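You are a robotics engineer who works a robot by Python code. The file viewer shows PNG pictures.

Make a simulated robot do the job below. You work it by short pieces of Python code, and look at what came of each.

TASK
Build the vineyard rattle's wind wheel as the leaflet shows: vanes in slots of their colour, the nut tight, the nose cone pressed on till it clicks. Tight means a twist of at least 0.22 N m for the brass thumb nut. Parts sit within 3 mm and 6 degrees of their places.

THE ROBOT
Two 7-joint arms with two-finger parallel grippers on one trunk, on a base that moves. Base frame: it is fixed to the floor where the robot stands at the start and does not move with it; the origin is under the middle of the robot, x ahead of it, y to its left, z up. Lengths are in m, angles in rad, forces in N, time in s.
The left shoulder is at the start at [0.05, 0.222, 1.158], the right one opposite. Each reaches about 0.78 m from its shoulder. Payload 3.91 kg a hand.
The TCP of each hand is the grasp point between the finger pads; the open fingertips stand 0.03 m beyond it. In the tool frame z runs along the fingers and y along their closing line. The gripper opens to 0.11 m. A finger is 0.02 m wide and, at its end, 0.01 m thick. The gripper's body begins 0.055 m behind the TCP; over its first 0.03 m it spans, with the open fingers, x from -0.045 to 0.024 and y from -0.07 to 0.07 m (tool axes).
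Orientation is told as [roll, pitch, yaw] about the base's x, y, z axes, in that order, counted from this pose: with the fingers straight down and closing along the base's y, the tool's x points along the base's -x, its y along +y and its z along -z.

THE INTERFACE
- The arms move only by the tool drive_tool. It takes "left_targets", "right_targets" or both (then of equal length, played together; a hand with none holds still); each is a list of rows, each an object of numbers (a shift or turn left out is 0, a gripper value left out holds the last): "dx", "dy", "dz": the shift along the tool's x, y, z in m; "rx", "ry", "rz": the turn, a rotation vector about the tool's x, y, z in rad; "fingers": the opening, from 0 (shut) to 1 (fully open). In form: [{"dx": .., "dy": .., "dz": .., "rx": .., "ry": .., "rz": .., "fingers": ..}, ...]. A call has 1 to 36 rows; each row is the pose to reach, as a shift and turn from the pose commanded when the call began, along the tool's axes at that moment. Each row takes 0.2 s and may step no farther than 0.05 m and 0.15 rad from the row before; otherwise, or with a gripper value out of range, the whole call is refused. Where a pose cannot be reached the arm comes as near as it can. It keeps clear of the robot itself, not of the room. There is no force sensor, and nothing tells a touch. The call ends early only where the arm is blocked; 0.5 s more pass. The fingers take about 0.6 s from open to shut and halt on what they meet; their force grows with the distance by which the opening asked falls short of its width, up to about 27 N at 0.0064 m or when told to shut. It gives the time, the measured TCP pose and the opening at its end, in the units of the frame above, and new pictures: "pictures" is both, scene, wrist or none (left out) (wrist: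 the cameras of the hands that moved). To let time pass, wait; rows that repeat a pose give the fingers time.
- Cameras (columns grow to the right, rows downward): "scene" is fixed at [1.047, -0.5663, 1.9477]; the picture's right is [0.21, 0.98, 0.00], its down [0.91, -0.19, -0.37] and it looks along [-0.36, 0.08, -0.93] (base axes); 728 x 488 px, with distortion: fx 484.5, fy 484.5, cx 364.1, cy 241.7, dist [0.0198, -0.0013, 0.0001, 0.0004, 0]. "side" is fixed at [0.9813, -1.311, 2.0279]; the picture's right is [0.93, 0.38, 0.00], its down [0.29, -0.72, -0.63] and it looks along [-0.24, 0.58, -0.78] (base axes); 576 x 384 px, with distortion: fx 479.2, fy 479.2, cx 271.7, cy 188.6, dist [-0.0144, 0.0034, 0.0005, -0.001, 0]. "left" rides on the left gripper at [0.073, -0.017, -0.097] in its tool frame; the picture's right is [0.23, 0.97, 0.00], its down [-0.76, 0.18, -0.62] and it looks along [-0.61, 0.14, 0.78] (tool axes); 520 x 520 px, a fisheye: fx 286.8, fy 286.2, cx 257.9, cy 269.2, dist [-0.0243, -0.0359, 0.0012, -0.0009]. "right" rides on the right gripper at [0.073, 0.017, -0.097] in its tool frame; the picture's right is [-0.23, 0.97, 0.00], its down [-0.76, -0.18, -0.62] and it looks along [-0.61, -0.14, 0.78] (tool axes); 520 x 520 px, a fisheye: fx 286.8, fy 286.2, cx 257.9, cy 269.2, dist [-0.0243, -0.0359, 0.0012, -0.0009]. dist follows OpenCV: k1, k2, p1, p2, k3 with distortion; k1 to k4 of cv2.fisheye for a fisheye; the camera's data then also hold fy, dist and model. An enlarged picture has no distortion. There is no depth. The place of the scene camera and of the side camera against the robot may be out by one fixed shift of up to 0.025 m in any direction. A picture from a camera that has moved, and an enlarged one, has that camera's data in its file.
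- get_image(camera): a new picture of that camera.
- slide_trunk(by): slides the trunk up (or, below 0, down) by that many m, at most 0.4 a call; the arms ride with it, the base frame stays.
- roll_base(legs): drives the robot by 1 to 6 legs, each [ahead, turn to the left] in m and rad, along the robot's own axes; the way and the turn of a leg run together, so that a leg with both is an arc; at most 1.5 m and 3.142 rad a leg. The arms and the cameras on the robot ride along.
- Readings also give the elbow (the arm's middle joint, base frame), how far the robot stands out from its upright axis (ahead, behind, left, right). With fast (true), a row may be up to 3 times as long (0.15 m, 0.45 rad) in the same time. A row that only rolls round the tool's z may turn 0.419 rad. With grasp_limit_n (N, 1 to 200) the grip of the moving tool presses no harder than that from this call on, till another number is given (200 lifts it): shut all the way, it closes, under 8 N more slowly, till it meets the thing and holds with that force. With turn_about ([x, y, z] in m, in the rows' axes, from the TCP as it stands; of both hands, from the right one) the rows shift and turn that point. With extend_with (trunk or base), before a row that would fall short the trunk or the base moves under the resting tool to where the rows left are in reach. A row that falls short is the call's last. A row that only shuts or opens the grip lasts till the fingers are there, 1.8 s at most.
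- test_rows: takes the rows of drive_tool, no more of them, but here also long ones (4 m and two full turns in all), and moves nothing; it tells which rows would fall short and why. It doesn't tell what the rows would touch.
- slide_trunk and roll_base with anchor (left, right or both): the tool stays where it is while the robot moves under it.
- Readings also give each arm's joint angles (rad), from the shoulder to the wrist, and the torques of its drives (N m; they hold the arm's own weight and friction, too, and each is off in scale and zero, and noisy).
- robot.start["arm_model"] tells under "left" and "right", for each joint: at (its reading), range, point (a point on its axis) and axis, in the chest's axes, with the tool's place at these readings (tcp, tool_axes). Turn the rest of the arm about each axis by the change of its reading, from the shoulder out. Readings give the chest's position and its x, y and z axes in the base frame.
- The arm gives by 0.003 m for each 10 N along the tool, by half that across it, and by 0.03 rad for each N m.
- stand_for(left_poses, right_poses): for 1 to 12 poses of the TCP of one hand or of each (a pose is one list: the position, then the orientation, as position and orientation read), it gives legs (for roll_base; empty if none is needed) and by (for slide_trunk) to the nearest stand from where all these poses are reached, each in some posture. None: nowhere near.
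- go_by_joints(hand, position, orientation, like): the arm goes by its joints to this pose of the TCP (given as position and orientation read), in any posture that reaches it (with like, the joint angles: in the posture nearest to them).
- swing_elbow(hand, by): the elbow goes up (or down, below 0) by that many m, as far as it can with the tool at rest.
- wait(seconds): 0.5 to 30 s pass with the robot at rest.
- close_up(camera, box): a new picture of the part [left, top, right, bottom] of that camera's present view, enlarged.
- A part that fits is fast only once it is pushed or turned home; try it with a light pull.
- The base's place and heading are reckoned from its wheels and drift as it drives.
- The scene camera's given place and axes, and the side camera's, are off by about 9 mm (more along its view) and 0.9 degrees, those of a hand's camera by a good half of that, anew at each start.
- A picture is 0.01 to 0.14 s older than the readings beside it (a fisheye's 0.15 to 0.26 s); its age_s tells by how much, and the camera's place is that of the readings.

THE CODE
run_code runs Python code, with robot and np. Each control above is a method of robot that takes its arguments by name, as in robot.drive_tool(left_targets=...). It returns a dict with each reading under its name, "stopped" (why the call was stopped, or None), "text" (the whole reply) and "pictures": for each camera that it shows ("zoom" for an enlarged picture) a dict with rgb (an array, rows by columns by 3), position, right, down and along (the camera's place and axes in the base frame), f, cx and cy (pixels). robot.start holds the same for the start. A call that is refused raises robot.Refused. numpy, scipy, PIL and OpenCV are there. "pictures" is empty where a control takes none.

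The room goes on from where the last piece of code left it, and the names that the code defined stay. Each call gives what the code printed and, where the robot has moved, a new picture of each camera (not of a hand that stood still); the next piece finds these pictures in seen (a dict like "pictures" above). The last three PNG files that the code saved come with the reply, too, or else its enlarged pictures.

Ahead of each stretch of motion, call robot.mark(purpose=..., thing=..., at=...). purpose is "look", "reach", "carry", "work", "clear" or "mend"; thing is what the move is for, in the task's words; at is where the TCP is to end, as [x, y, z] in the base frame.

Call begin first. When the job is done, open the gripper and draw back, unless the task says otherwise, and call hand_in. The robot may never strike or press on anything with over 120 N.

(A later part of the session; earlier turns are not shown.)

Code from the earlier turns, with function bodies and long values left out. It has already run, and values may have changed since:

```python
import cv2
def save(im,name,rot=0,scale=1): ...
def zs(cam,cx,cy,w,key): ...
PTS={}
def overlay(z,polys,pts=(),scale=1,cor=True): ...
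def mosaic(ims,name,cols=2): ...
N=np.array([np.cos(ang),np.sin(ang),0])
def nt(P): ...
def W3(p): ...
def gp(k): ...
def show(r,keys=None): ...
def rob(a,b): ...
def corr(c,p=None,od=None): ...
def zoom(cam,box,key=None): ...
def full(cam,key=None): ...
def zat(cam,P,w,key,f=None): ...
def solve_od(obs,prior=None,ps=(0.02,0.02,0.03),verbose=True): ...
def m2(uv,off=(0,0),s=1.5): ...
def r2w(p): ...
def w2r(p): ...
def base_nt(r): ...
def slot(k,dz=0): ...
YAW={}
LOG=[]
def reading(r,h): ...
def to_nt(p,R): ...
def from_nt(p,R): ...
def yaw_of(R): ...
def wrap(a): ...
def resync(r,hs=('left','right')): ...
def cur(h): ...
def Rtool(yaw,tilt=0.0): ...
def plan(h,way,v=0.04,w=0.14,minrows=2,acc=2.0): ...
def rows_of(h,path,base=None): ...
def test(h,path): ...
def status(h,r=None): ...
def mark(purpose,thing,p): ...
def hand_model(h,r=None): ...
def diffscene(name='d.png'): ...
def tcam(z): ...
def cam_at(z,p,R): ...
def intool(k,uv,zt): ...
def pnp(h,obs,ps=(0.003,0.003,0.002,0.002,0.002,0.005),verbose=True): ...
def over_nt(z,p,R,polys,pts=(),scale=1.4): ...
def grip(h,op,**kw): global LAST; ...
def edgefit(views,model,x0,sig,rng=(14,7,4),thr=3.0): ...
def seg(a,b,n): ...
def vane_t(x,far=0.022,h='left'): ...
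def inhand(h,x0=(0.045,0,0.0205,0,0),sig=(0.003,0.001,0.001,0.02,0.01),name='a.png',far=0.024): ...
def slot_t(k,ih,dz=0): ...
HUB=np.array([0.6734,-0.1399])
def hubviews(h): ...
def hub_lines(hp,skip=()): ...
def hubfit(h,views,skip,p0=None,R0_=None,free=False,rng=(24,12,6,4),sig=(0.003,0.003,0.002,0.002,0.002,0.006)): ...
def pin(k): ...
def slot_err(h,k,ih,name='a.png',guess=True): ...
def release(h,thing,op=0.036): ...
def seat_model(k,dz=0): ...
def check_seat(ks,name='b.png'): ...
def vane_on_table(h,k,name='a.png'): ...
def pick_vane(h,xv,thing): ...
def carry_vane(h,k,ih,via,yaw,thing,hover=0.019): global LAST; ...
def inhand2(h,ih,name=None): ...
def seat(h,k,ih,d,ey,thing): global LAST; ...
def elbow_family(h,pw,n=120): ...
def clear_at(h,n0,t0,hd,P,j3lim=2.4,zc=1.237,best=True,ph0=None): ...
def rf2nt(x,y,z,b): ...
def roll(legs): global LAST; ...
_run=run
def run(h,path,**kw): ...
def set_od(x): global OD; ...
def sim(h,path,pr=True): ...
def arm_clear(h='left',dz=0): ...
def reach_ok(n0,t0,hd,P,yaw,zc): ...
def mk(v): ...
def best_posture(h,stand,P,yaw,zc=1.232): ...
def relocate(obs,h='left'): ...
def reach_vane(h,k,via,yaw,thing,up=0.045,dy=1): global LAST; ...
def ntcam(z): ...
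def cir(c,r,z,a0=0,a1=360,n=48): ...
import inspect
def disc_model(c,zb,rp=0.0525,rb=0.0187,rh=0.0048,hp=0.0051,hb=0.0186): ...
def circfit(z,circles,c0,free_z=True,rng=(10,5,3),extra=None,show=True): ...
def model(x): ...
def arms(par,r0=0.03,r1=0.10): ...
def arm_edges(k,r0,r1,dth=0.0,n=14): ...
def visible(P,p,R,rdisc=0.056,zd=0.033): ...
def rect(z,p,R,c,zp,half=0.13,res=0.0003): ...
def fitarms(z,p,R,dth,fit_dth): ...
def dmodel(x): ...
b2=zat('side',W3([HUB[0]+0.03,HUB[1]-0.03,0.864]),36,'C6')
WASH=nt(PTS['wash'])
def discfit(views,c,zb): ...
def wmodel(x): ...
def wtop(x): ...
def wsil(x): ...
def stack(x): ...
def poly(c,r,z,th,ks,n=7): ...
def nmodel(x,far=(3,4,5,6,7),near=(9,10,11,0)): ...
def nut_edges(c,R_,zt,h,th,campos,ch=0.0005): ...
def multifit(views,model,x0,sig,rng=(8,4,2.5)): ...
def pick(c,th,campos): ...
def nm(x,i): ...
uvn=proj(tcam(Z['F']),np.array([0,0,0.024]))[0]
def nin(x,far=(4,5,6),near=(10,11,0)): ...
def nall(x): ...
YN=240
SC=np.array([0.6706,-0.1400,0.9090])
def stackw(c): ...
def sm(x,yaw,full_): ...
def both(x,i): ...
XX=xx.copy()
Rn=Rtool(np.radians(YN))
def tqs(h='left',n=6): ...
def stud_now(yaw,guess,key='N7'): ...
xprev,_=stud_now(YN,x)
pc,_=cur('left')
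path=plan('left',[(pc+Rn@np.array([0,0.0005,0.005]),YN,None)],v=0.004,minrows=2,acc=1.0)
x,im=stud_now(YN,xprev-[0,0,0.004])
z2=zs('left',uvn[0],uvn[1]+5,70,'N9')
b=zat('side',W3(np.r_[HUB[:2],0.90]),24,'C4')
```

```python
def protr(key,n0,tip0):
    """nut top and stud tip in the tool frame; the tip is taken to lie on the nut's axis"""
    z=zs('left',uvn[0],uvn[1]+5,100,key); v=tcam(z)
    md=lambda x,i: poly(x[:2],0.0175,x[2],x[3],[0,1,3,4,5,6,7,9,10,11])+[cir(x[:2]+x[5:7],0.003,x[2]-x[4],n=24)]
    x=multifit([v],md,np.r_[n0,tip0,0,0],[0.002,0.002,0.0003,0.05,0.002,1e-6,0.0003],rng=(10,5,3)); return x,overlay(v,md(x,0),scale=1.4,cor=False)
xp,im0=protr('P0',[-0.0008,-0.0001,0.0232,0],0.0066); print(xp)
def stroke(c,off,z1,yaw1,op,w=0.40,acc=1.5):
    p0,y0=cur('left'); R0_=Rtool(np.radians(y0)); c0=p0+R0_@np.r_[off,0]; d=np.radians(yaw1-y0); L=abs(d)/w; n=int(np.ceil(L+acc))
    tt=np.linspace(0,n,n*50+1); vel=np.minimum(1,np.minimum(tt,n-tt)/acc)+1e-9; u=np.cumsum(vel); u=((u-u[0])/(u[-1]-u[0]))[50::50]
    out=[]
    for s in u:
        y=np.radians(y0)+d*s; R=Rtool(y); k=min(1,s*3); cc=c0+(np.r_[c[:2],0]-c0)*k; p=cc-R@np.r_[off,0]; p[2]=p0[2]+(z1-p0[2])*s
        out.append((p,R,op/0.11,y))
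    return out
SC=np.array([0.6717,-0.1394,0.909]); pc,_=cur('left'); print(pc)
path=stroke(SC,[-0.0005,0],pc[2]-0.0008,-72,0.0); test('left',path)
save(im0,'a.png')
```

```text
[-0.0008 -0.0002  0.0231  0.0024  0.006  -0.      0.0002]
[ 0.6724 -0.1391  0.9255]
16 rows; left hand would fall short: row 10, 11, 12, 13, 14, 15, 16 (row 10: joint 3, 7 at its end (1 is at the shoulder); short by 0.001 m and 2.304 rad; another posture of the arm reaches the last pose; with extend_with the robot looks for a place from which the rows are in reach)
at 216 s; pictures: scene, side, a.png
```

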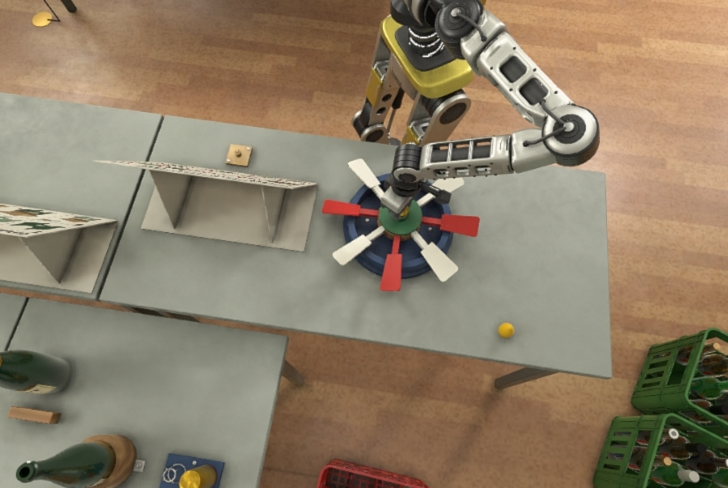

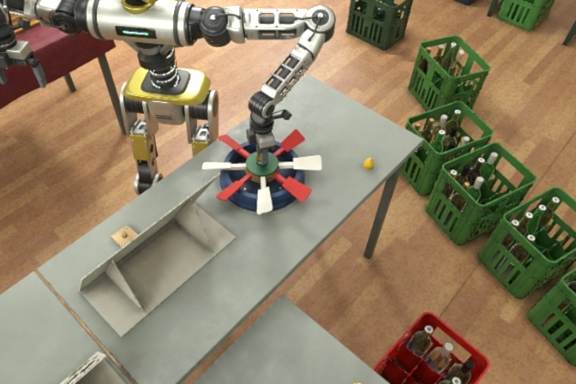

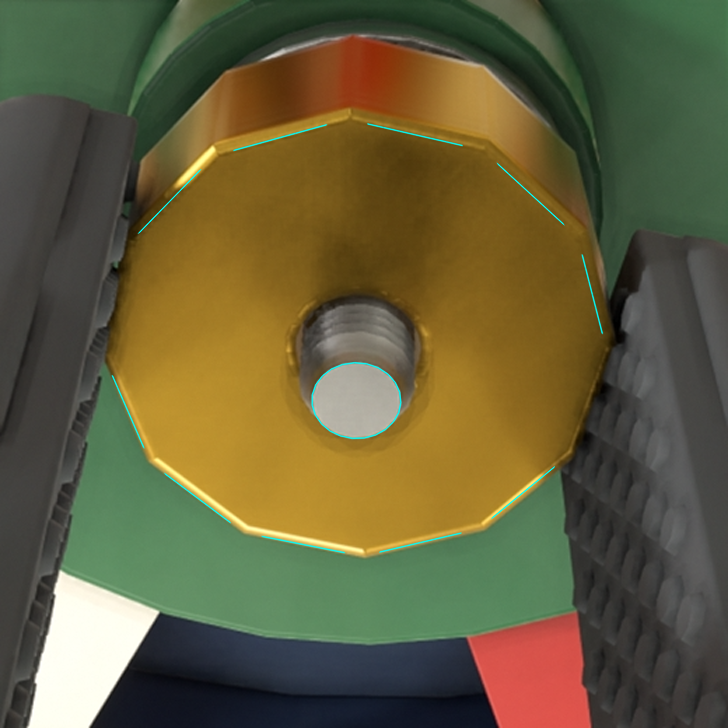

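```python
_rows_of=rows_of
def rows_of(h,path,base=None):
    rows=_rows_of(h,path,base)
    for r,(p,R,g,y) in zip(rows,path):
        rv=np.array([r['rx'],r['ry'],r['rz']]); want=-(y-YAW[h])
        if abs(rv[2]-want)>3:
            a=np.linalg.norm(rv); rv=rv/a*(a-2*np.pi); r['rx'],r['ry'],r['rz']=map(float,rv)
    return rows
print([round(r['rz'],2) for r in rows_of('left',path)], rows_of('left',path)[-1])
t=robot.test_rows(left_targets=rows_of('left',path))['text']; print(t)
if 'every row' in t:
    mark('work','brass thumb nut',path[-1][0])
    try: run('left',path)
    except robot.Refused as e: print('refused',e)
    LAST=robot.wait(seconds=0.5); status('left')
    xp1,im1=protr('P1',xp[:4],xp[4]+0.001); print(xp1)
    mosaic([im0,im1],'a.png')
```

```text
[0.13, 0.47, 0.85, 1.22, 1.6, 1.98, 2.35, 2.73, 3.1, 3.48, 3.85, 4.23, 4.6, 4.98, 5.32, 5.45] {'dx': -0.00029581945454981864, 'dy': -0.000818944468575614, 'dz': 0.0008000000000000229, 'rx': -0.0, 'ry': -0.0, 'rz': 5.445427266222308, 'fingers': 0.0}
every row is in reach
NOTE ["left joints allow a turn about the tool's z of: [0.175, -5.76]"]
left t 219.2 at [ 0.6712 -0.1398  0.9254] yaw -72.19 err mm [-0.4 -0.9  0.7] mrad [-4.  1. -3.] open 0.0345 
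  q [0.932, 1.747, -1.478, 2.306, -1.871, 1.101, -2.796] elbow [0.6601 0.1152 1.2503] chest z 1.2286 tq [1.83, 4.73, 4.17, 1.6, 0.25, 0.3, 0.04]
left t 219.7 at [ 0.6711 -0.1399  0.9254] yaw -72.19 err mm [-0.5 -0.9  0.7] mrad [-3.  1. -3.] open 0.0345 
  q [0.93, 1.745, -1.478, 2.306, -1.871, 1.103, -2.794] elbow [0.6627 0.1158 1.254 ] chest z 1.2287 tq [2.25, 5.11, 3.95, 1.81, 0.44, -0.01, 0.1]
[-0.0005  0.0005  0.0231  0.0113  0.0079 -0.     -0.0006]
at 220 s; pictures: scene, left, side, a.png
```

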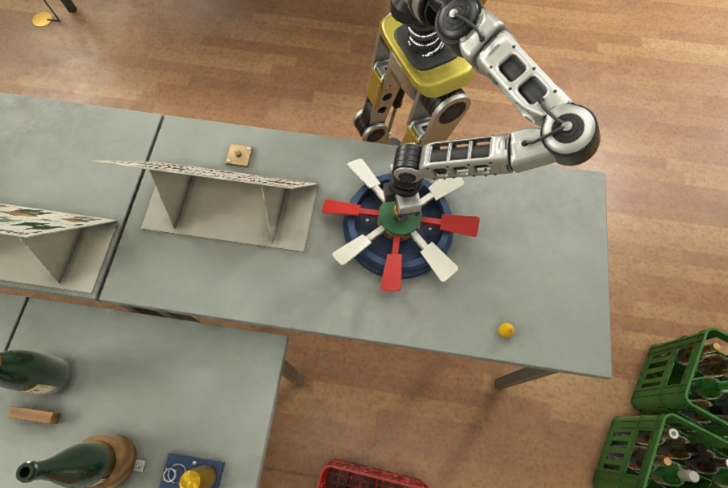

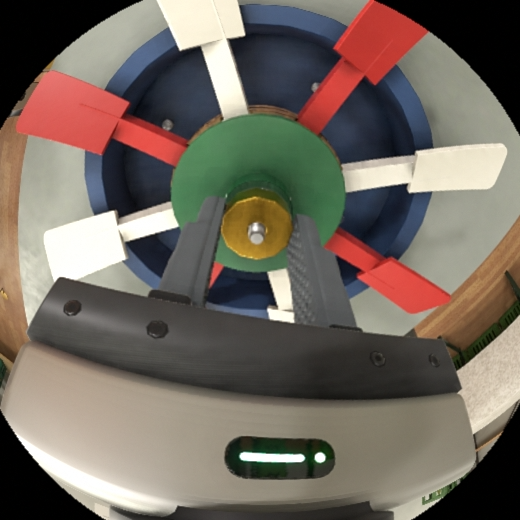

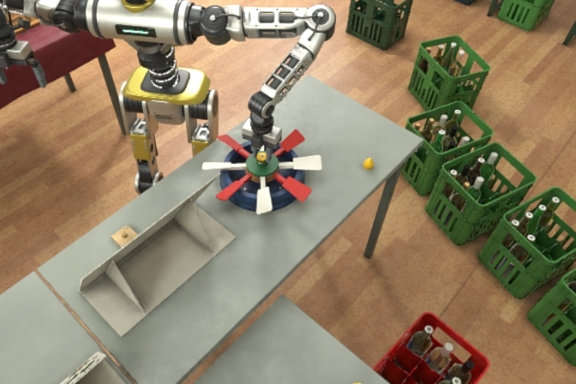

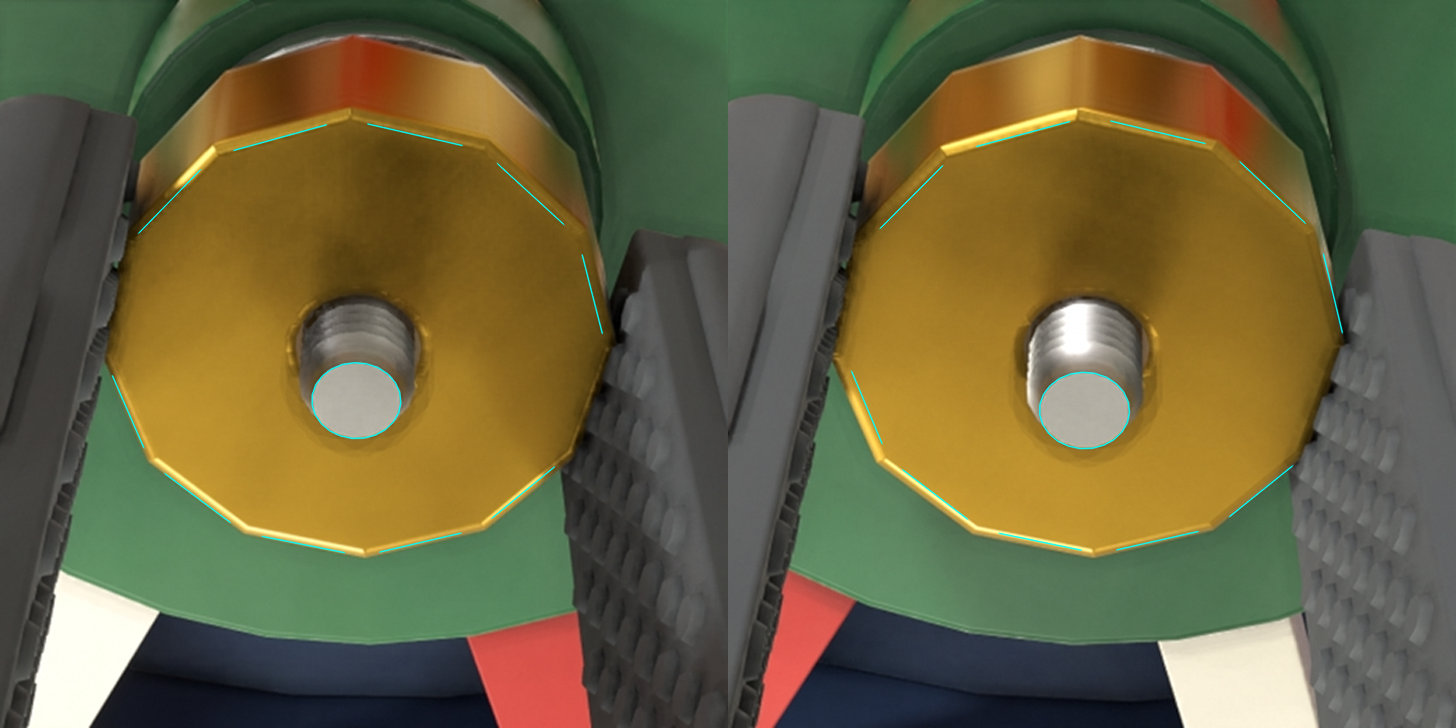

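```python
def rewind(yaw1,dz=0.0,op=0.045):
    pc,y0=cur('left'); mark('reach','brass thumb nut',np.r_[SC[:2],pc[2]+dz])
    g=[(pc,Rtool(np.radians(y0)),op/0.11,np.radians(y0))]
    path=g+stroke(SC,[0,0],pc[2]+dz,yaw1,op)
    t=robot.test_rows(left_targets=rows_of('left',path))['text']; assert 'every row' in t,t
    run('left',path)
b0=zat('side',W3(np.r_[HUB[:2],0.895]),24,'C5')
rewind(228,dz=-0.0005); LAST=robot.wait(seconds=0.5); status('left')
def nutfit(key,n0,tip0):
    z=zs('left',uvn[0],uvn[1]+5,100,key); v=tcam(z)
    md=lambda x,i: poly(x[:2],0.0181,x[2]+0.0005,x[3],[1,2,3,4,5,6,7,8,9])+poly(x[:2],0.0181,x[2]+x[5],x[3],[10,11,0])+[cir(x[:2],0.003,x[2]-x[4],n=24)]
    x=multifit([v],md,np.r_[n0,tip0,0.0108],[0.003,0.003,0.002,0.05,0.002,0.0005],rng=(14,7,4,2.5)); return x,overlay(v,md(x,0),scale=1.4,cor=False)
xq,im=nutfit('P2',[0,0,0.0215,0],0.0072); print(xq)
mosaic([im,cv2.resize(b0['rgb'],None,fx=1.5,fy=1.5)],'a.png')
```

```text
Traceback (most recent call last):
  File "code128", line 8, in <module>
    rewind(228,dz=-0.0005); LAST=robot.wait(seconds=0.5); status('left')
    ~~~~~~^^^^^^^^^^^^^^^^
  File "code128", line 6, in rewind
    run('left',path)
    ~~~^^^^^^^^^^^^^
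  File "code50", line 5, in run
    assert abs(path[0][2]-GRIP[h])<0.2, 'path was planned for another opening'
           ^^^^^^^^^^^^^^^^^^^^^^^^^^^
AssertionError: path was planned for another opening
at 220 s; pictures: scene, side, 687_zoom.png
```

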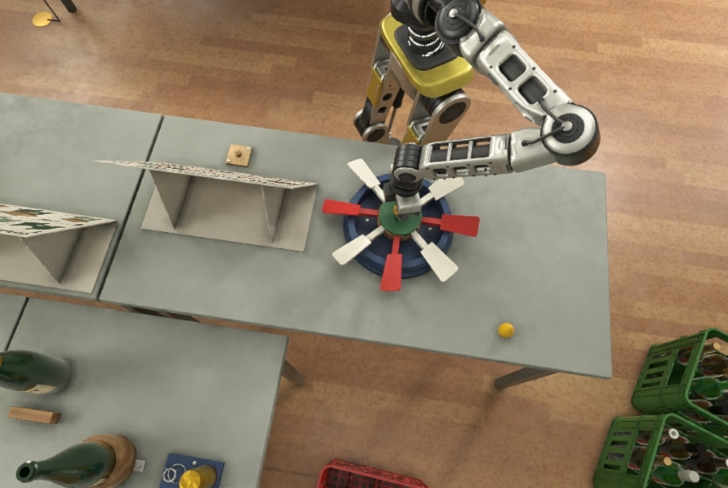

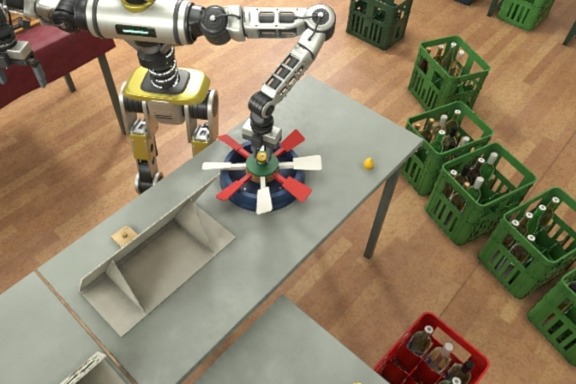

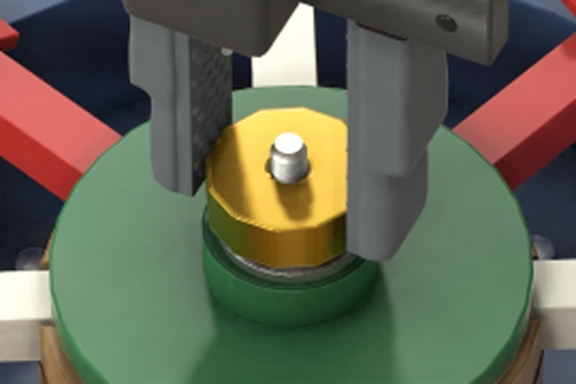

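```python
def rewind(yaw1,dz=0.0,op=0.045):
    pc,y0=cur('left'); mark('reach','brass thumb nut',np.r_[SC[:2],pc[2]+dz])
    path=[(pc,Rtool(np.radians(y0)),op/0.11,np.radians(y0))]+stroke(SC,[0,0],pc[2]+dz,yaw1,op)
    rows=rows_of('left',path); assert max(abs(v) for k,v in rows[0].items() if k!='fingers')<1e-6
    t=robot.test_rows(left_targets=rows)['text']; assert 'every row' in t,t
    _run('left',path)
rewind(228,dz=-0.0005); LAST=robot.wait(seconds=0.5); status('left')
def nutfit(key,n0,tip0):
    z=zs('left',uvn[0],uvn[1]+5,100,key); v=tcam(z)
    md=lambda x,i: poly(x[:2],0.0181,x[2]+0.0005,x[3],[1,2,3,4,5,6,7,8,9])+poly(x[:2],0.0181,x[2]+x[5],x[3],[10,11,0])+[cir(x[:2],0.003,x[2]-x[4],n=24)]
    x=multifit([v],md,np.r_[n0,tip0,0.0108],[0.003,0.003,0.002,0.05,0.002,0.0005],rng=(14,7,4,2.5)); return x,overlay(v,md(x,0),scale=1.4,cor=False)
xq,im=nutfit('P2',[0,0,0.0215,0],0.0072); print(xq)
mosaic([im,cv2.resize(b0['rgb'][80:340,160:420],None,fx=2.8,fy=2.8,interpolation=cv2.INTER_CUBIC)],'a.png')
```

```text
NOTE ["left joints allow a turn about the tool's z of: [5.411, -0.524]"]
left t 223.4 at [ 0.6719 -0.1407  0.9238] yaw 228.00 err mm [ 0.2 -1.3 -0.4] mrad [ 4. -1. -0.] open 0.0452 
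  q [1.101, 1.738, -1.63, 2.304, -1.881, 1.136, 2.442] elbow [0.6615 0.1176 1.2414] chest z 1.2286 tq [2.41, 4.55, 4.62, 0.87, 0.08, 0.08, 0.06]
left t 223.9 at [ 0.6715 -0.1407  0.9242] yaw 227.88 err mm [-0.2 -1.3 -0. ] mrad [ 1.  2. -2.] open 0.0452 
  q [1.1, 1.74, -1.63, 2.306, -1.88, 1.138, 2.438] elbow [0.6615 0.1176 1.2414] chest z 1.2286 tq [2.7, 4.57, 4.45, 0.96, -0.01, 0.04, 0.02]
[-0.0001  0.0002  0.0223  0.0058  0.0073  0.0126]
at 224 s; pictures: scene, left, side, a.png
```

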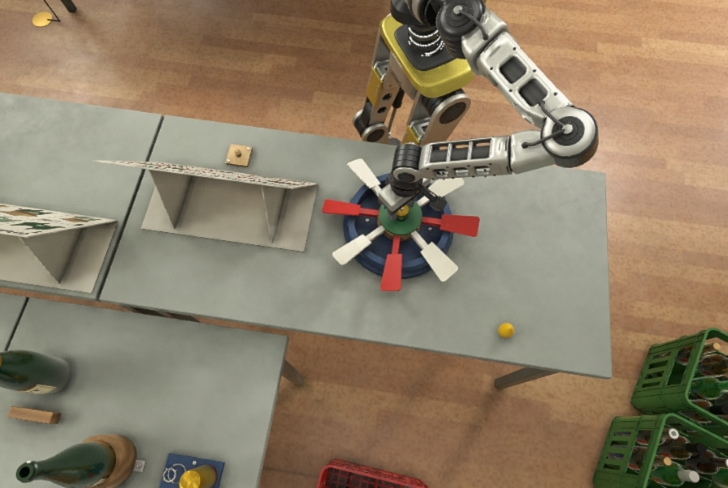

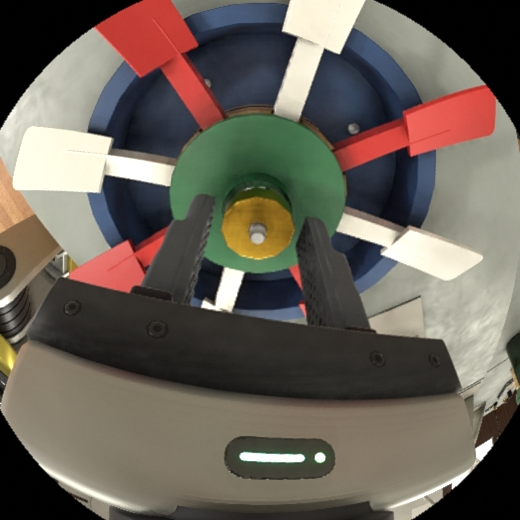

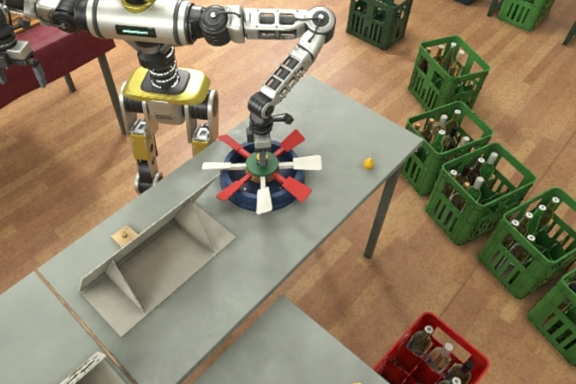

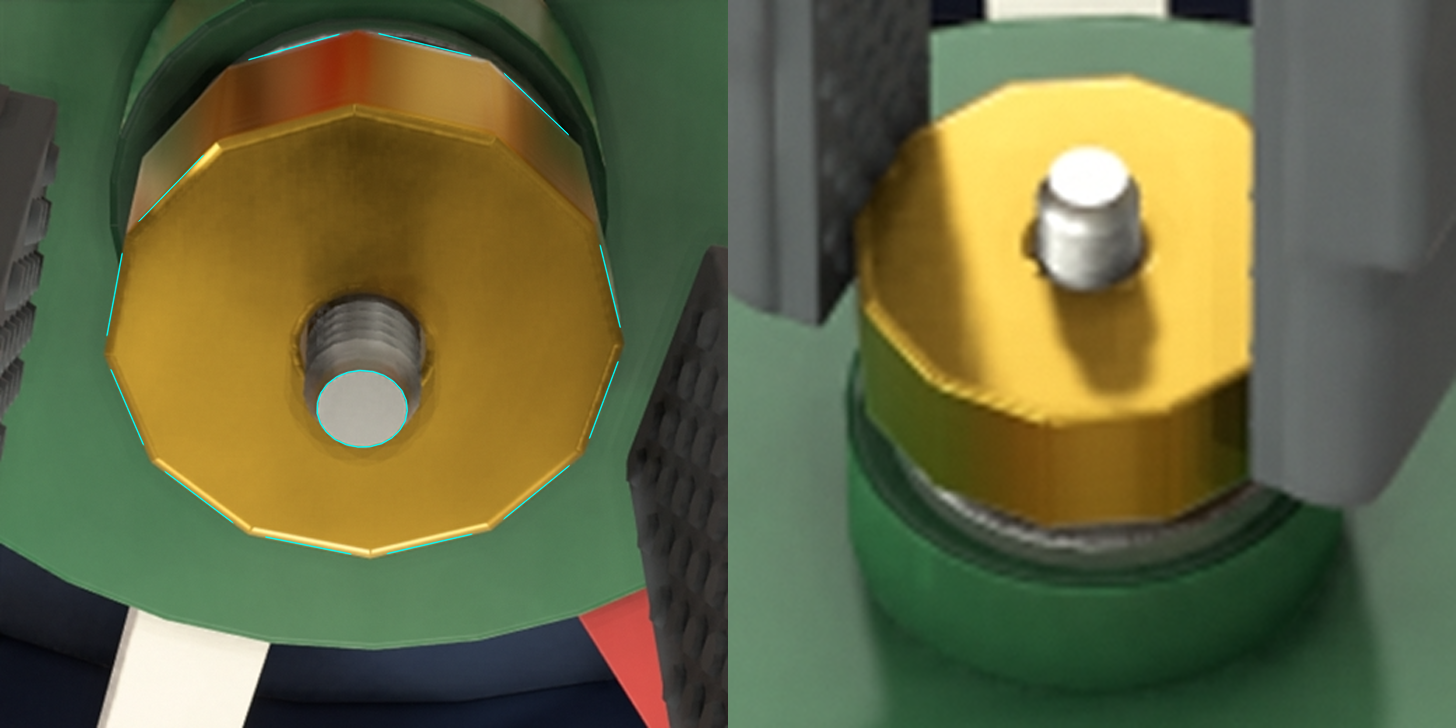

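```python
PITCH=0.00125; TURNED=312.0
def turn(yaw1,w=0.40,acc=1.5,off=(0,0),**kw):
    global TURNED
    pc,y0=cur('left'); z1=pc[2]-PITCH*(y0-yaw1)/360
    path=stroke(SC,list(off),z1,yaw1,0.0,w=w,acc=acc); mark('work','brass thumb nut',path[-1][0])
    t=robot.test_rows(left_targets=rows_of('left',path))['text']; assert 'every row' in t,t
    _run('left',path,**kw); TURNED+=y0-yaw1
def regrip(**kw):
    pc,_=cur('left'); mark('work','brass thumb nut',pc); grip('left',0.0,**kw)
regrip(grasp_limit_n=15); turn(-78)
b1=zat('side',W3(np.r_[HUB[:2],0.895]),24,'C6')
assert abs(LAST['left_joint torques'][6])<0.25
rewind(252); LAST=robot.wait(seconds=0.5)
xq2,im=nutfit('P3',xq[:4],xq[4]+0.001); print(xq2)
assert np.abs(xq2[:2]).max()<0.0012 and abs(xq2[3])<0.06
regrip(); turn(-78)
b2=zat('side',W3(np.r_[HUB[:2],0.895]),24,'C7')
crop=lambda b: cv2.resize(b['rgb'][100:340,180:400],None,fx=2.6,fy=2.6,interpolation=cv2.INTER_CUBIC)
mosaic([crop(b0),crop(b1),crop(b2)],'a.png',cols=3); save(im,'b.png')
```

```text
left opening 0.0342 t 224.8 
NOTE ["left joints allow a turn about the tool's z of: [0.0, -5.934]"]
left t 228.3 at [ 0.6715 -0.1411  0.9233] yaw -78.32 err mm [-0.2 -1.7  0.2] mrad [ 0.  0. -6.] open 0.0342 
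  q [0.869, 1.749, -1.412, 2.307, -1.861, 1.101, -2.899] elbow [0.6614 0.1142 1.2486] chest z 1.2249 tq [1.79, 6.35, 3.92, 0.47, 0.16, 0.64, 0.0]
NOTE ["left joints allow a turn about the tool's z of: [5.76, -0.175]"]
left t 232.3 at [ 0.67   -0.1399  0.9233] yaw 252.00 err mm [-1.7 -0.5  0.2] mrad [-3.  1.  0.] open 0.0446 
  q [1.025, 1.751, -1.555, 2.313, -1.871, 1.124, 2.859] elbow [0.6597 0.1188 1.2405] chest z 1.2246 tq [2.42, 4.01, 4.23, 0.33, -0.07, -0.1, 0.03]
[-0.0012  0.0012  0.0232  0.0011  0.0095  0.0116]
Traceback (most recent call last):
  File "code130", line 15, in <module>
    assert np.abs(xq2[:2]).max()<0.0012 and abs(xq2[3])<0.06
           ^^^^^^^^^^^^^^^^^^^^^^^^^^^^^^^^^^^^^^^^^^^^^^^^^
AssertionError
at 233 s; pictures: scene, left, side, 698_zoom.png, 702_zoom.png
```

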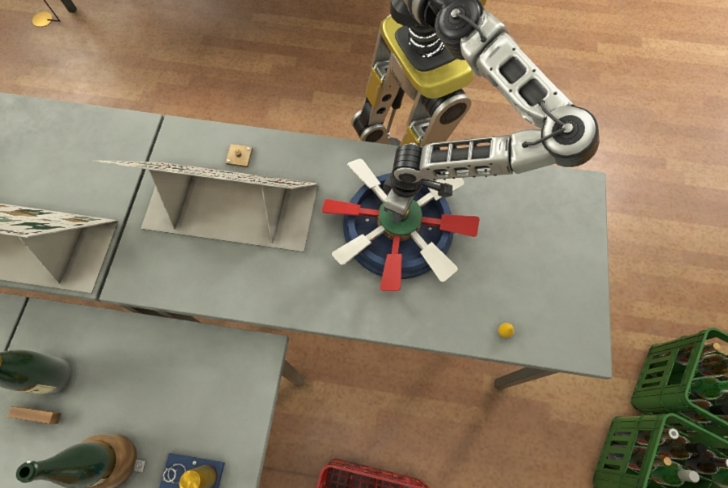

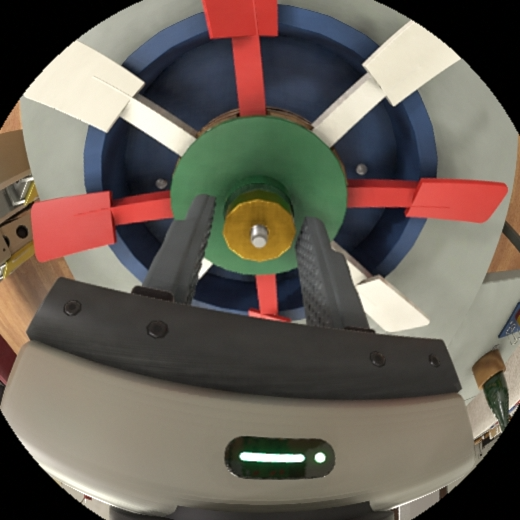

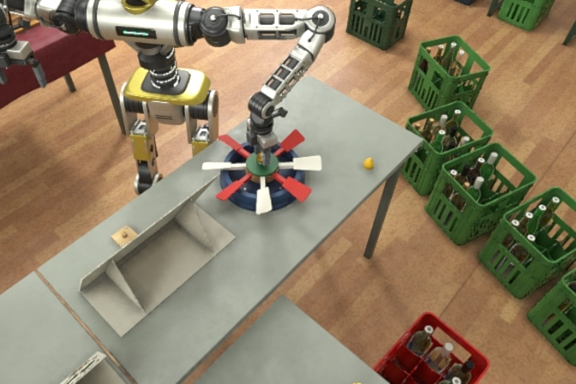

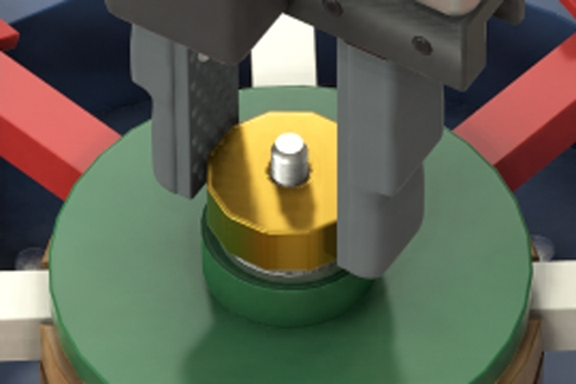

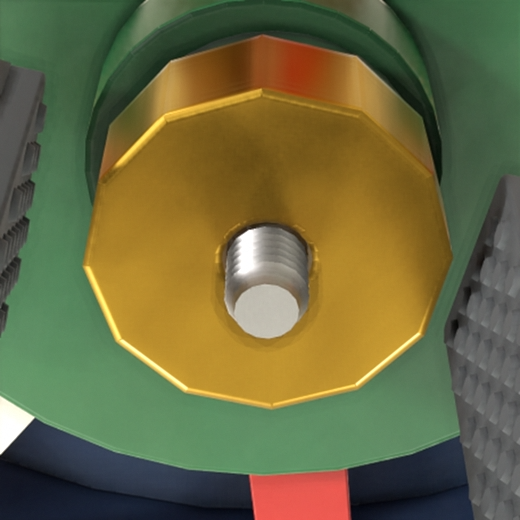

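```python
regrip(); turn(-76,off=(-0.001,0))
b2=zat('side',W3(np.r_[HUB[:2],0.895]),24,'C7')
crop=lambda b: cv2.resize(b['rgb'][100:340,180:400],None,fx=2.6,fy=2.6,interpolation=cv2.INTER_CUBIC)
assert abs(LAST['left_joint torques'][6])<0.25
rewind(254); LAST=robot.wait(seconds=0.5)
xq3,im=nutfit('P4',np.r_[0,0,0.0228,0],0.0098); print(xq3,TURNED)
mosaic([crop(b0),crop(b1),crop(b2)],'a.png',cols=3); save(im,'b.png')
```

```text
left opening 0.0344 t 233.8 
NOTE ["left joints allow a turn about the tool's z of: [0.175, -5.76]"]
left t 237.4 at [ 0.6713 -0.1402  0.9221] yaw -76.48 err mm [-0.1 -1.8  0.1] mrad [-3. -6. -8.] open 0.0344 
  q [0.874, 1.749, -1.428, 2.311, -1.876, 1.093, -2.859] elbow [0.6646 0.1159 1.2507] chest z 1.2267 tq [1.62, 5.7, 3.62, 1.43, 0.52, 0.28, 0.04]
NOTE ["left joints allow a turn about the tool's z of: [5.934, 0.0]"]
left t 241.4 at [ 0.6721 -0.14    0.9218] yaw 254.01 err mm [ 0.4 -0.6 -0.2] mrad [ 2. -2.  0.] open 0.0443 
  q [1.08, 1.74, -1.607, 2.304, -1.878, 1.138, 2.894] elbow [0.6585 0.1181 1.2394] chest z 1.2267 tq [2.43, 4.78, 4.38, 0.97, -0.03, -0.03, 0.15]
[-0.0006 -0.0004  0.0235  0.0031  0.0105  0.0117] 946.0
at 242 s; pictures: scene, side, a.png, b.png
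```

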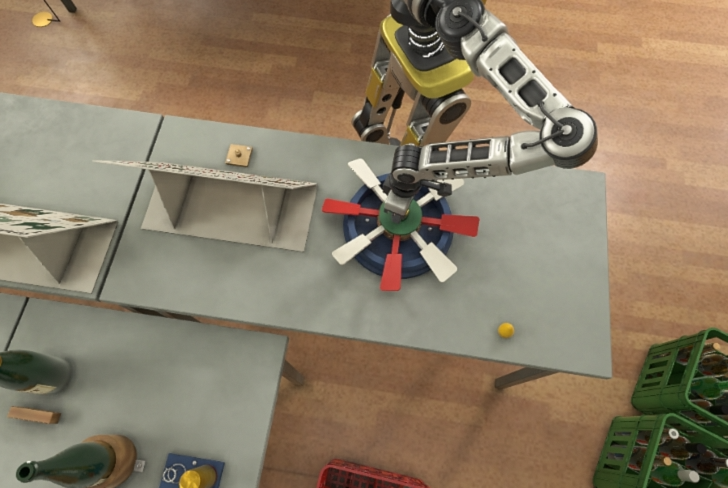

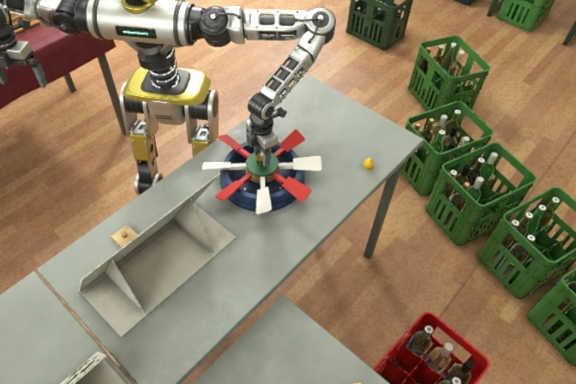

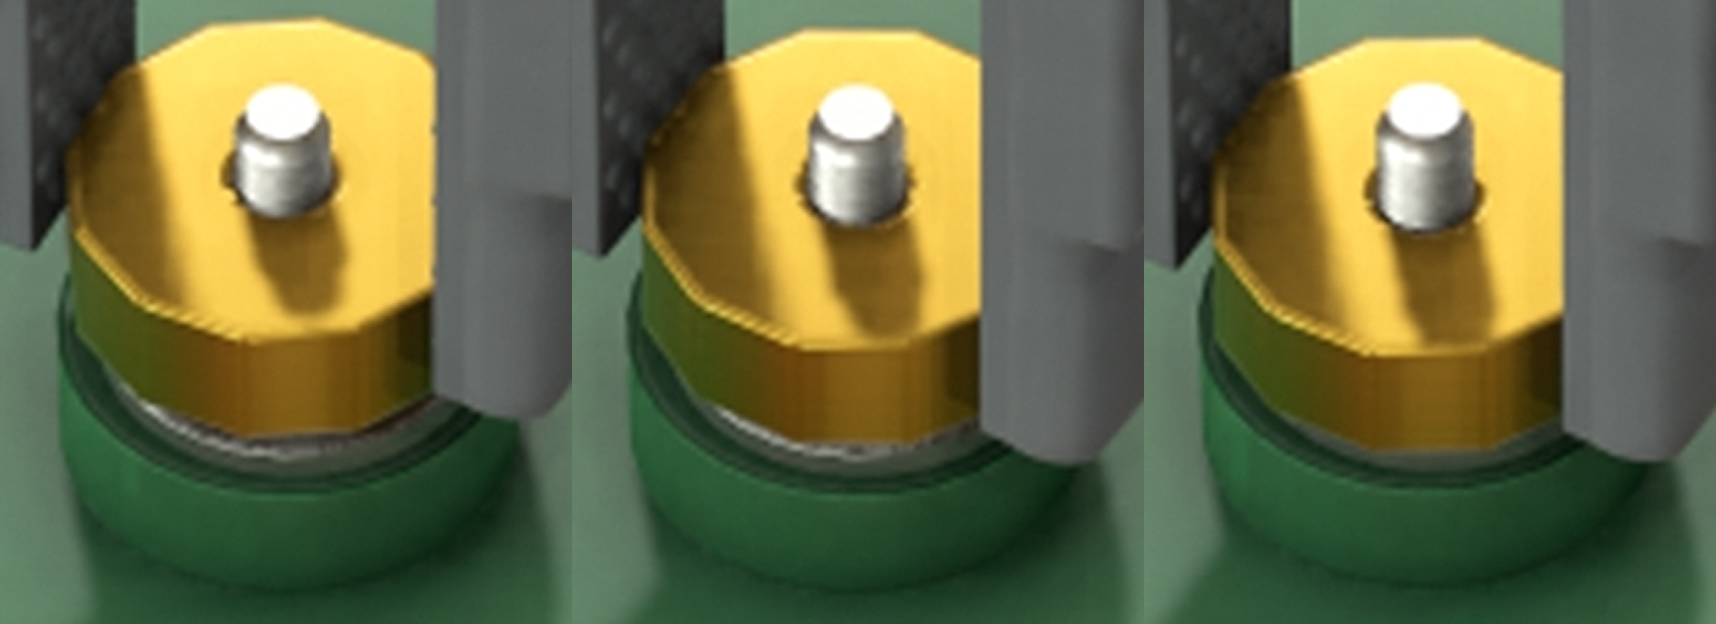

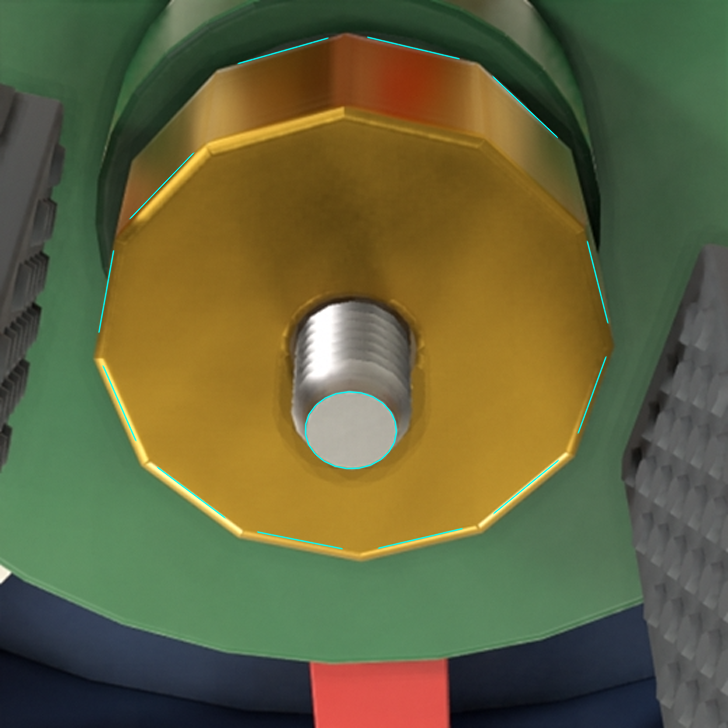

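```python
def tq7(n=3):
    global LAST
    T=[LAST['left_joint torques'][6]]
    for i in range(n-1): LAST=robot.wait(seconds=0.5); T.append(LAST['left_joint torques'][6])
    return np.mean(T),np.round(T,2)
free=[r['left_joint torques'][6] for r in LOG[-25:] if 'left_joint torques' in r]; T0=np.mean(free); print('free j7',T0,np.std(free))
regrip(grasp_limit_n=12)
for yw in (64,14,-31,-76):
    turn(yw,off=(-0.0005,0),acc=1.0)
    m,T=tq7(2); print('yaw',yw,'turned',TURNED,'twist',round(T0-m,3),T,'open',LAST['left_opening'])
    if T0-m>0.09 or LAST['left_opening']>0.035: break
z=zs('left',uvn[0],uvn[1]+5,100,'P5'); b3=zat('side',W3(np.r_[HUB[:2],0.895]),24,'C8')
mosaic([cv2.resize(z['rgb'],None,fx=1.2,fy=1.2),crop(b2),crop(b3)],'a.png',cols=3)
```

```text
free j7 0.07279999999999999 0.041906562731868144
left opening 0.0344 t 242.8 
NOTE ["left joints allow a turn about the tool's z of: [2.618, -3.316]"]
left t 245.2 at [ 0.6719 -0.1404  0.9221] yaw 63.78 err mm [ 0.4 -0.5  0.8] mrad [ 1. -3. -4.] open 0.0344 
  q [0.942, 1.737, -1.494, 2.3, -1.881, 1.107, -0.414] elbow [0.6641 0.1138 1.2459] chest z 1.2284 tq [3.68, 4.74, 5.64, 1.08, 0.08, -0.31, -0.01]
yaw 64 turned 1136.0 twist 0.013 [-0.01  0.13] open 0.0344
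Traceback (most recent call last):
  File "code130", line 4, in turn
    pc,y0=cur('left'); z1=pc[2]-PITCH*(y0-yaw1)/360
          ~~~^^^^^^^^
  File "code26", line 19, in cur
    p,R=to_nt(*CMD[h]); return p,np.degrees(YAW[h])
        ~~~~~^^^^^^^^^
  File "code26", line 10, in to_nt
    def to_nt(p,R): return nt(r2w(p)),Rz(OD[2]-ang)@R
                           ~~^^^^^^^^
  File "code11", line 16, in nt
    def nt(P): P=np.array(P); return np.array([P@N,P@T,P[...,2]]).T
                                                   ~^~
ValueError: matmul: Input operand 1 has a mismatch in its core dimension 0, with gufunc signature (n?,k),(k,m?)->(n?,m?) (size 2 is different from 3)
at 246 s; pictures: scene, left, side
```

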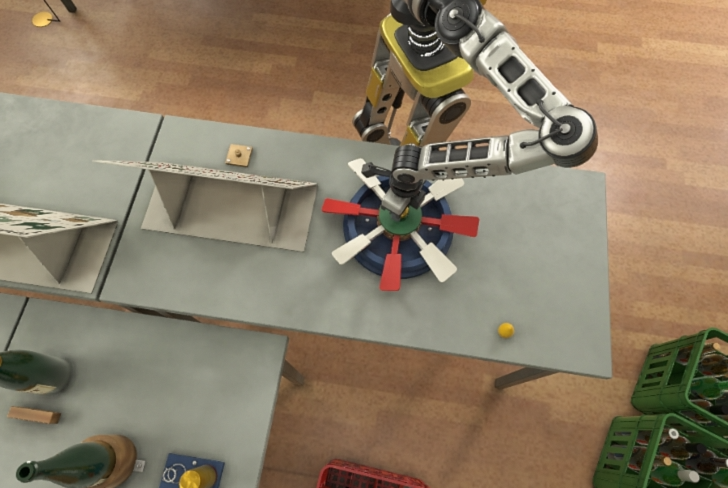

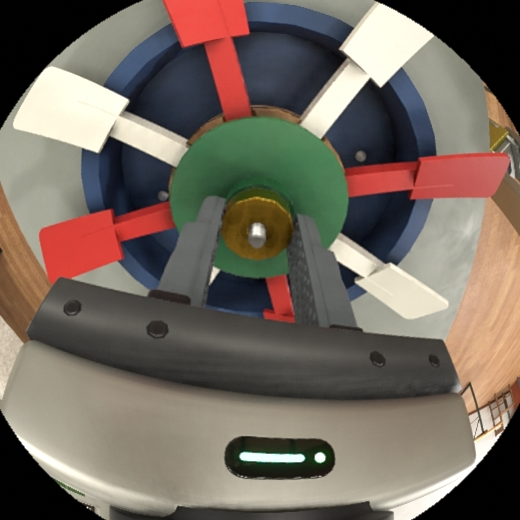

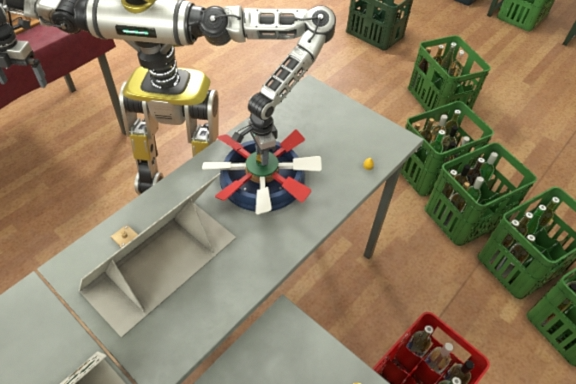

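```python
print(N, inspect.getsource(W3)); T=np.array([-N[1],N[0],0.0]); print(T, cur('left'), nt(PTS['wash']))
assert np.allclose(nt(PTS['wash']),WASH,atol=1e-6)
for yw in (14,-31,-76):
    turn(yw,off=(-0.0005,0),acc=1.0)
    m_,tt_=tq7(2); print('yaw',yw,'turned',TURNED,'twist',round(T0-m_,3),tt_,'open',LAST['left_opening'])
    if T0-m_>0.09 or LAST['left_opening']>0.035: break
z=zs('left',uvn[0],uvn[1]+5,100,'P5'); b3=zat('side',W3(np.r_[HUB[:2],0.895]),24,'C8')
mosaic([cv2.resize(z['rgb'],None,fx=1.2,fy=1.2),crop(b2),crop(b3)],'a.png',cols=3)
```

```text
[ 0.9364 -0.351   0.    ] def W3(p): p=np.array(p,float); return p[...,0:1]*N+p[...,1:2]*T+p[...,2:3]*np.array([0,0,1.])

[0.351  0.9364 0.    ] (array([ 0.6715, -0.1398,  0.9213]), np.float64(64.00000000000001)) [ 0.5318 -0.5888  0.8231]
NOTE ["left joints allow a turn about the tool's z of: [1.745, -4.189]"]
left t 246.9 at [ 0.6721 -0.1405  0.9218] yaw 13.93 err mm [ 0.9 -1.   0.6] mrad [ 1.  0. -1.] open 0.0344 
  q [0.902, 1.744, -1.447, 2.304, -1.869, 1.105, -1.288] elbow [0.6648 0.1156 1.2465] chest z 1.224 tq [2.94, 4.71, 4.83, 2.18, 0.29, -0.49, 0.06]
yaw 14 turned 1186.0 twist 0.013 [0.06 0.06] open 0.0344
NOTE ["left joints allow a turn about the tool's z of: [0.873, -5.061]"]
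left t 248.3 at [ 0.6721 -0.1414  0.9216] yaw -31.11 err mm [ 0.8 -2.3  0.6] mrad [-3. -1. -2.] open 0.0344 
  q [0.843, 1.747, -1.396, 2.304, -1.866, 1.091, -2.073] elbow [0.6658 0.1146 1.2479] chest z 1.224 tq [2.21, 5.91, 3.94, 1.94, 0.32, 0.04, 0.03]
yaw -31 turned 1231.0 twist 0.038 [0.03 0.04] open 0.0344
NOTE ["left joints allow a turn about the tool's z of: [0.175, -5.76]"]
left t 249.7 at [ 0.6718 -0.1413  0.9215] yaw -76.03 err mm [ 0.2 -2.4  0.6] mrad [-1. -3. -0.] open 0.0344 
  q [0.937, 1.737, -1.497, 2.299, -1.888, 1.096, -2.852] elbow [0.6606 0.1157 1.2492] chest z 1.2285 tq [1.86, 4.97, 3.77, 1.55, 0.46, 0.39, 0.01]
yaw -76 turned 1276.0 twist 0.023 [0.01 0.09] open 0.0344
at 250 s; pictures: scene, left, side, a.png
```

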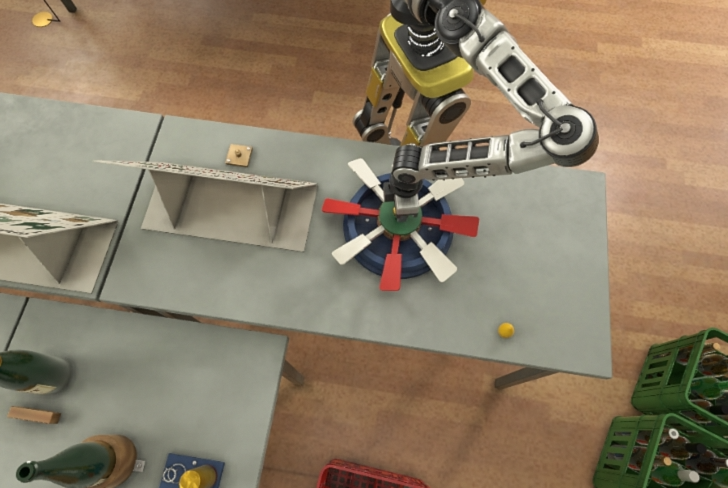

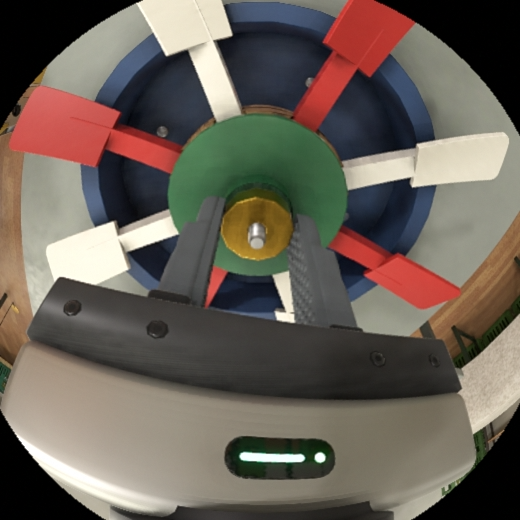

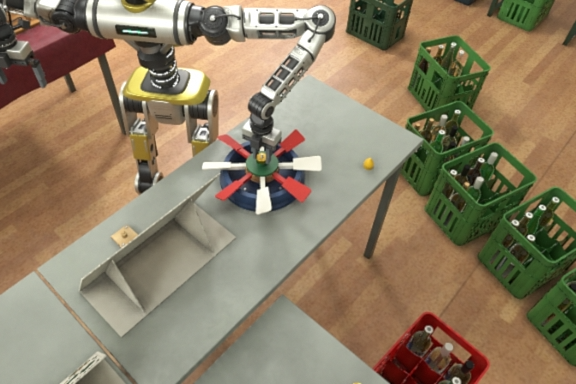

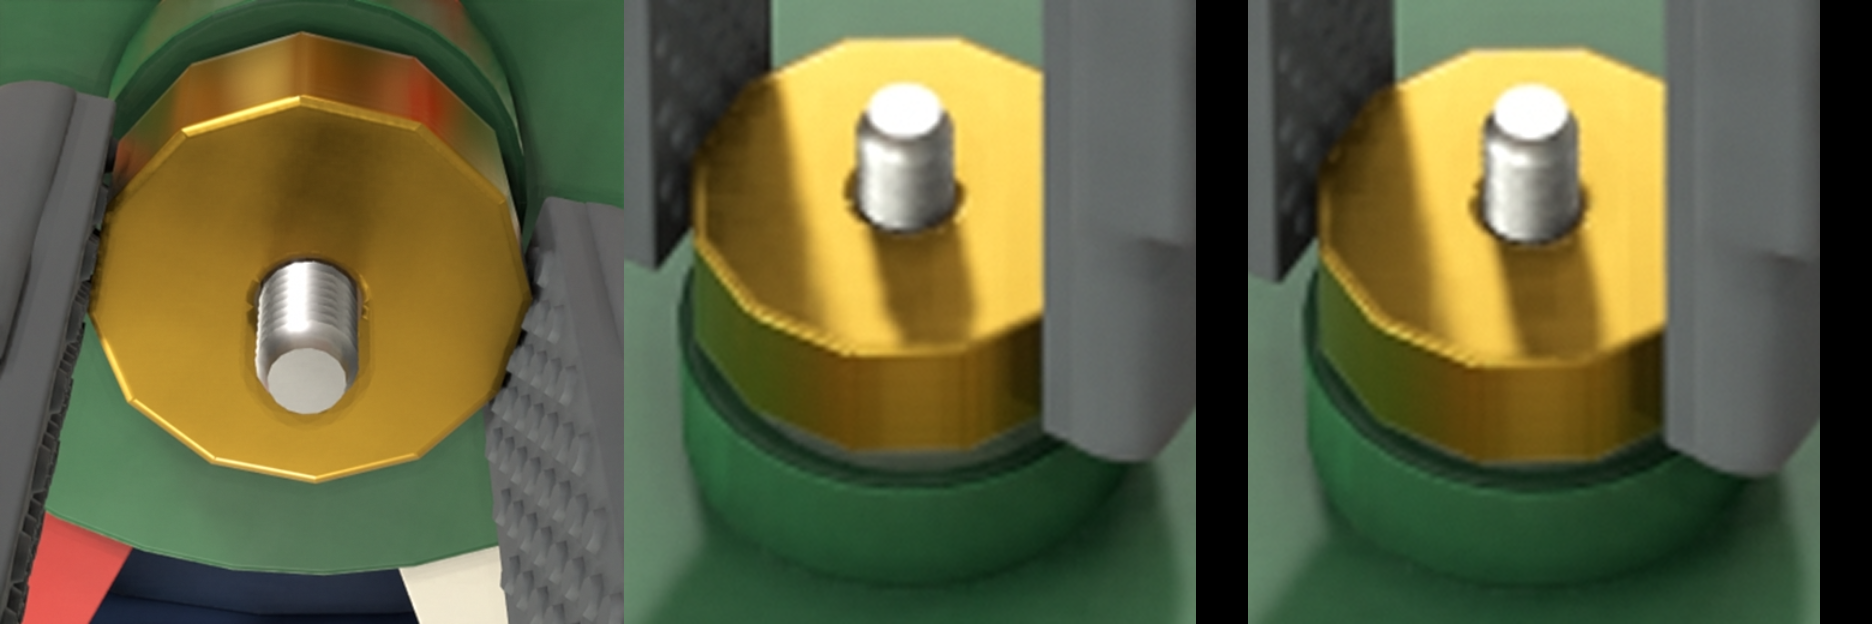

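```python
rewind(254); LAST=robot.wait(seconds=0.5)
xq4,im=nutfit('P6',np.r_[0,0,0.0232,0],0.0115); print(xq4)
assert np.abs(xq4[:2]).max()<0.002 and abs(xq4[3])<0.06
OFF=(float(xq4[0])*0.8,0)
regrip()
for yw in (204,159,119,79,39,-1,-41,-76):
    turn(yw,off=OFF,acc=1.0)
    m_,tt_=tq7(2); print('yaw',yw,'turned',TURNED,'twist',round(T0-m_,3),tt_,'open',LAST['left_opening'])
    if T0-m_>0.09 or LAST['left_opening']>0.035: break
z=zs('left',uvn[0],uvn[1]+5,100,'P7')
mosaic([im,cv2.resize(z['rgb'],None,fx=1.4,fy=1.4)],'a.png')
```

```text
NOTE ["left joints allow a turn about the tool's z of: [5.934, 0.0]"]
left t 254.2 at [ 0.6712 -0.1385  0.9211] yaw 253.95 err mm [-0.5  0.9  0.2] mrad [ 0.  1. -1.] open 0.0447 
  q [1.094, 1.74, -1.634, 2.3, -1.887, 1.127, 2.892] elbow [0.6606 0.1162 1.2399] chest z 1.2269 tq [2.82, 3.7, 4.74, 0.7, 0.03, 0.1, 0.08]
[-0.0016 -0.0002  0.0234  0.0012  0.0117  0.0117]
left opening 0.0343 t 255.7 
NOTE ["left joints allow a turn about the tool's z of: [4.887, -0.873]"]
left t 256.9 at [ 0.6715 -0.1387  0.9207] yaw 203.87 err mm [-1.4  0.1  0. ] mrad [-2.  0. -2.] open 0.0343 
  q [1.026, 1.74, -1.573, 2.295, -1.88, 1.114, 2.016] elbow [0.6603 0.118  1.243 ] chest z 1.2269 tq [2.09, 5.44, 4.15, -0.15, -0.34, 0.06, 0.02]
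yaw 204 turned 1326.0 twist 0.033 [0.02 0.06] open 0.0343
NOTE ["left joints allow a turn about the tool's z of: [4.189, -1.745]"]
left t 258.4 at [ 0.6733 -0.1394  0.9213] yaw 158.71 err mm [0.4 0.4 0.8] mrad [ 2.  2. -5.] open 0.0343 
  q [0.969, 1.738, -1.518, 2.295, -1.876, 1.107, 1.232] elbow [0.6614 0.1149 1.2433] chest z 1.2268 tq [2.35, 5.08, 4.4, 0.24, -0.05, 0.19, 0.05]
yaw 159 turned 1371.0 twist -0.007 [0.05 0.11] open 0.0343
NOTE ["left joints allow a turn about the tool's z of: [3.491, -2.443]"]
left t 259.8 at [ 0.673  -0.14    0.9212] yaw 118.84 err mm [0.6 0.5 0.8] mrad [ 2.  1. -3.] open 0.0343 
  q [1.021, 1.731, -1.567, 2.295, -1.885, 1.117, 0.541] elbow [0.6652 0.1148 1.2429] chest z 1.2279 tq [2.49, 3.27, 4.51, 1.74, 0.16, -0.26, 0.02]
yaw 119 turned 1411.0 twist 0.038 [0.02 0.05] open 0.0343
NOTE ["left joints allow a turn about the tool's z of: [2.793, -3.142]"]
left t 261.2 at [ 0.6714 -0.1393  0.9197] yaw 79.42 err mm [-0.1  1.4 -0.5] mrad [-3. -0.  7.] open 0.0349 
  q [0.967, 1.737, -1.524, 2.3, -1.89, 1.101, -0.141] elbow [0.663  0.1138 1.247 ] chest z 1.2279 tq [2.38, 4.38, 4.24, 2.15, 0.24, -0.2, -0.22]
yaw 79 turned 1451.0 twist 0.258 [-0.22 -0.15] open 0.0348
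at 262 s; pictures: scene, left, side, a.png
```

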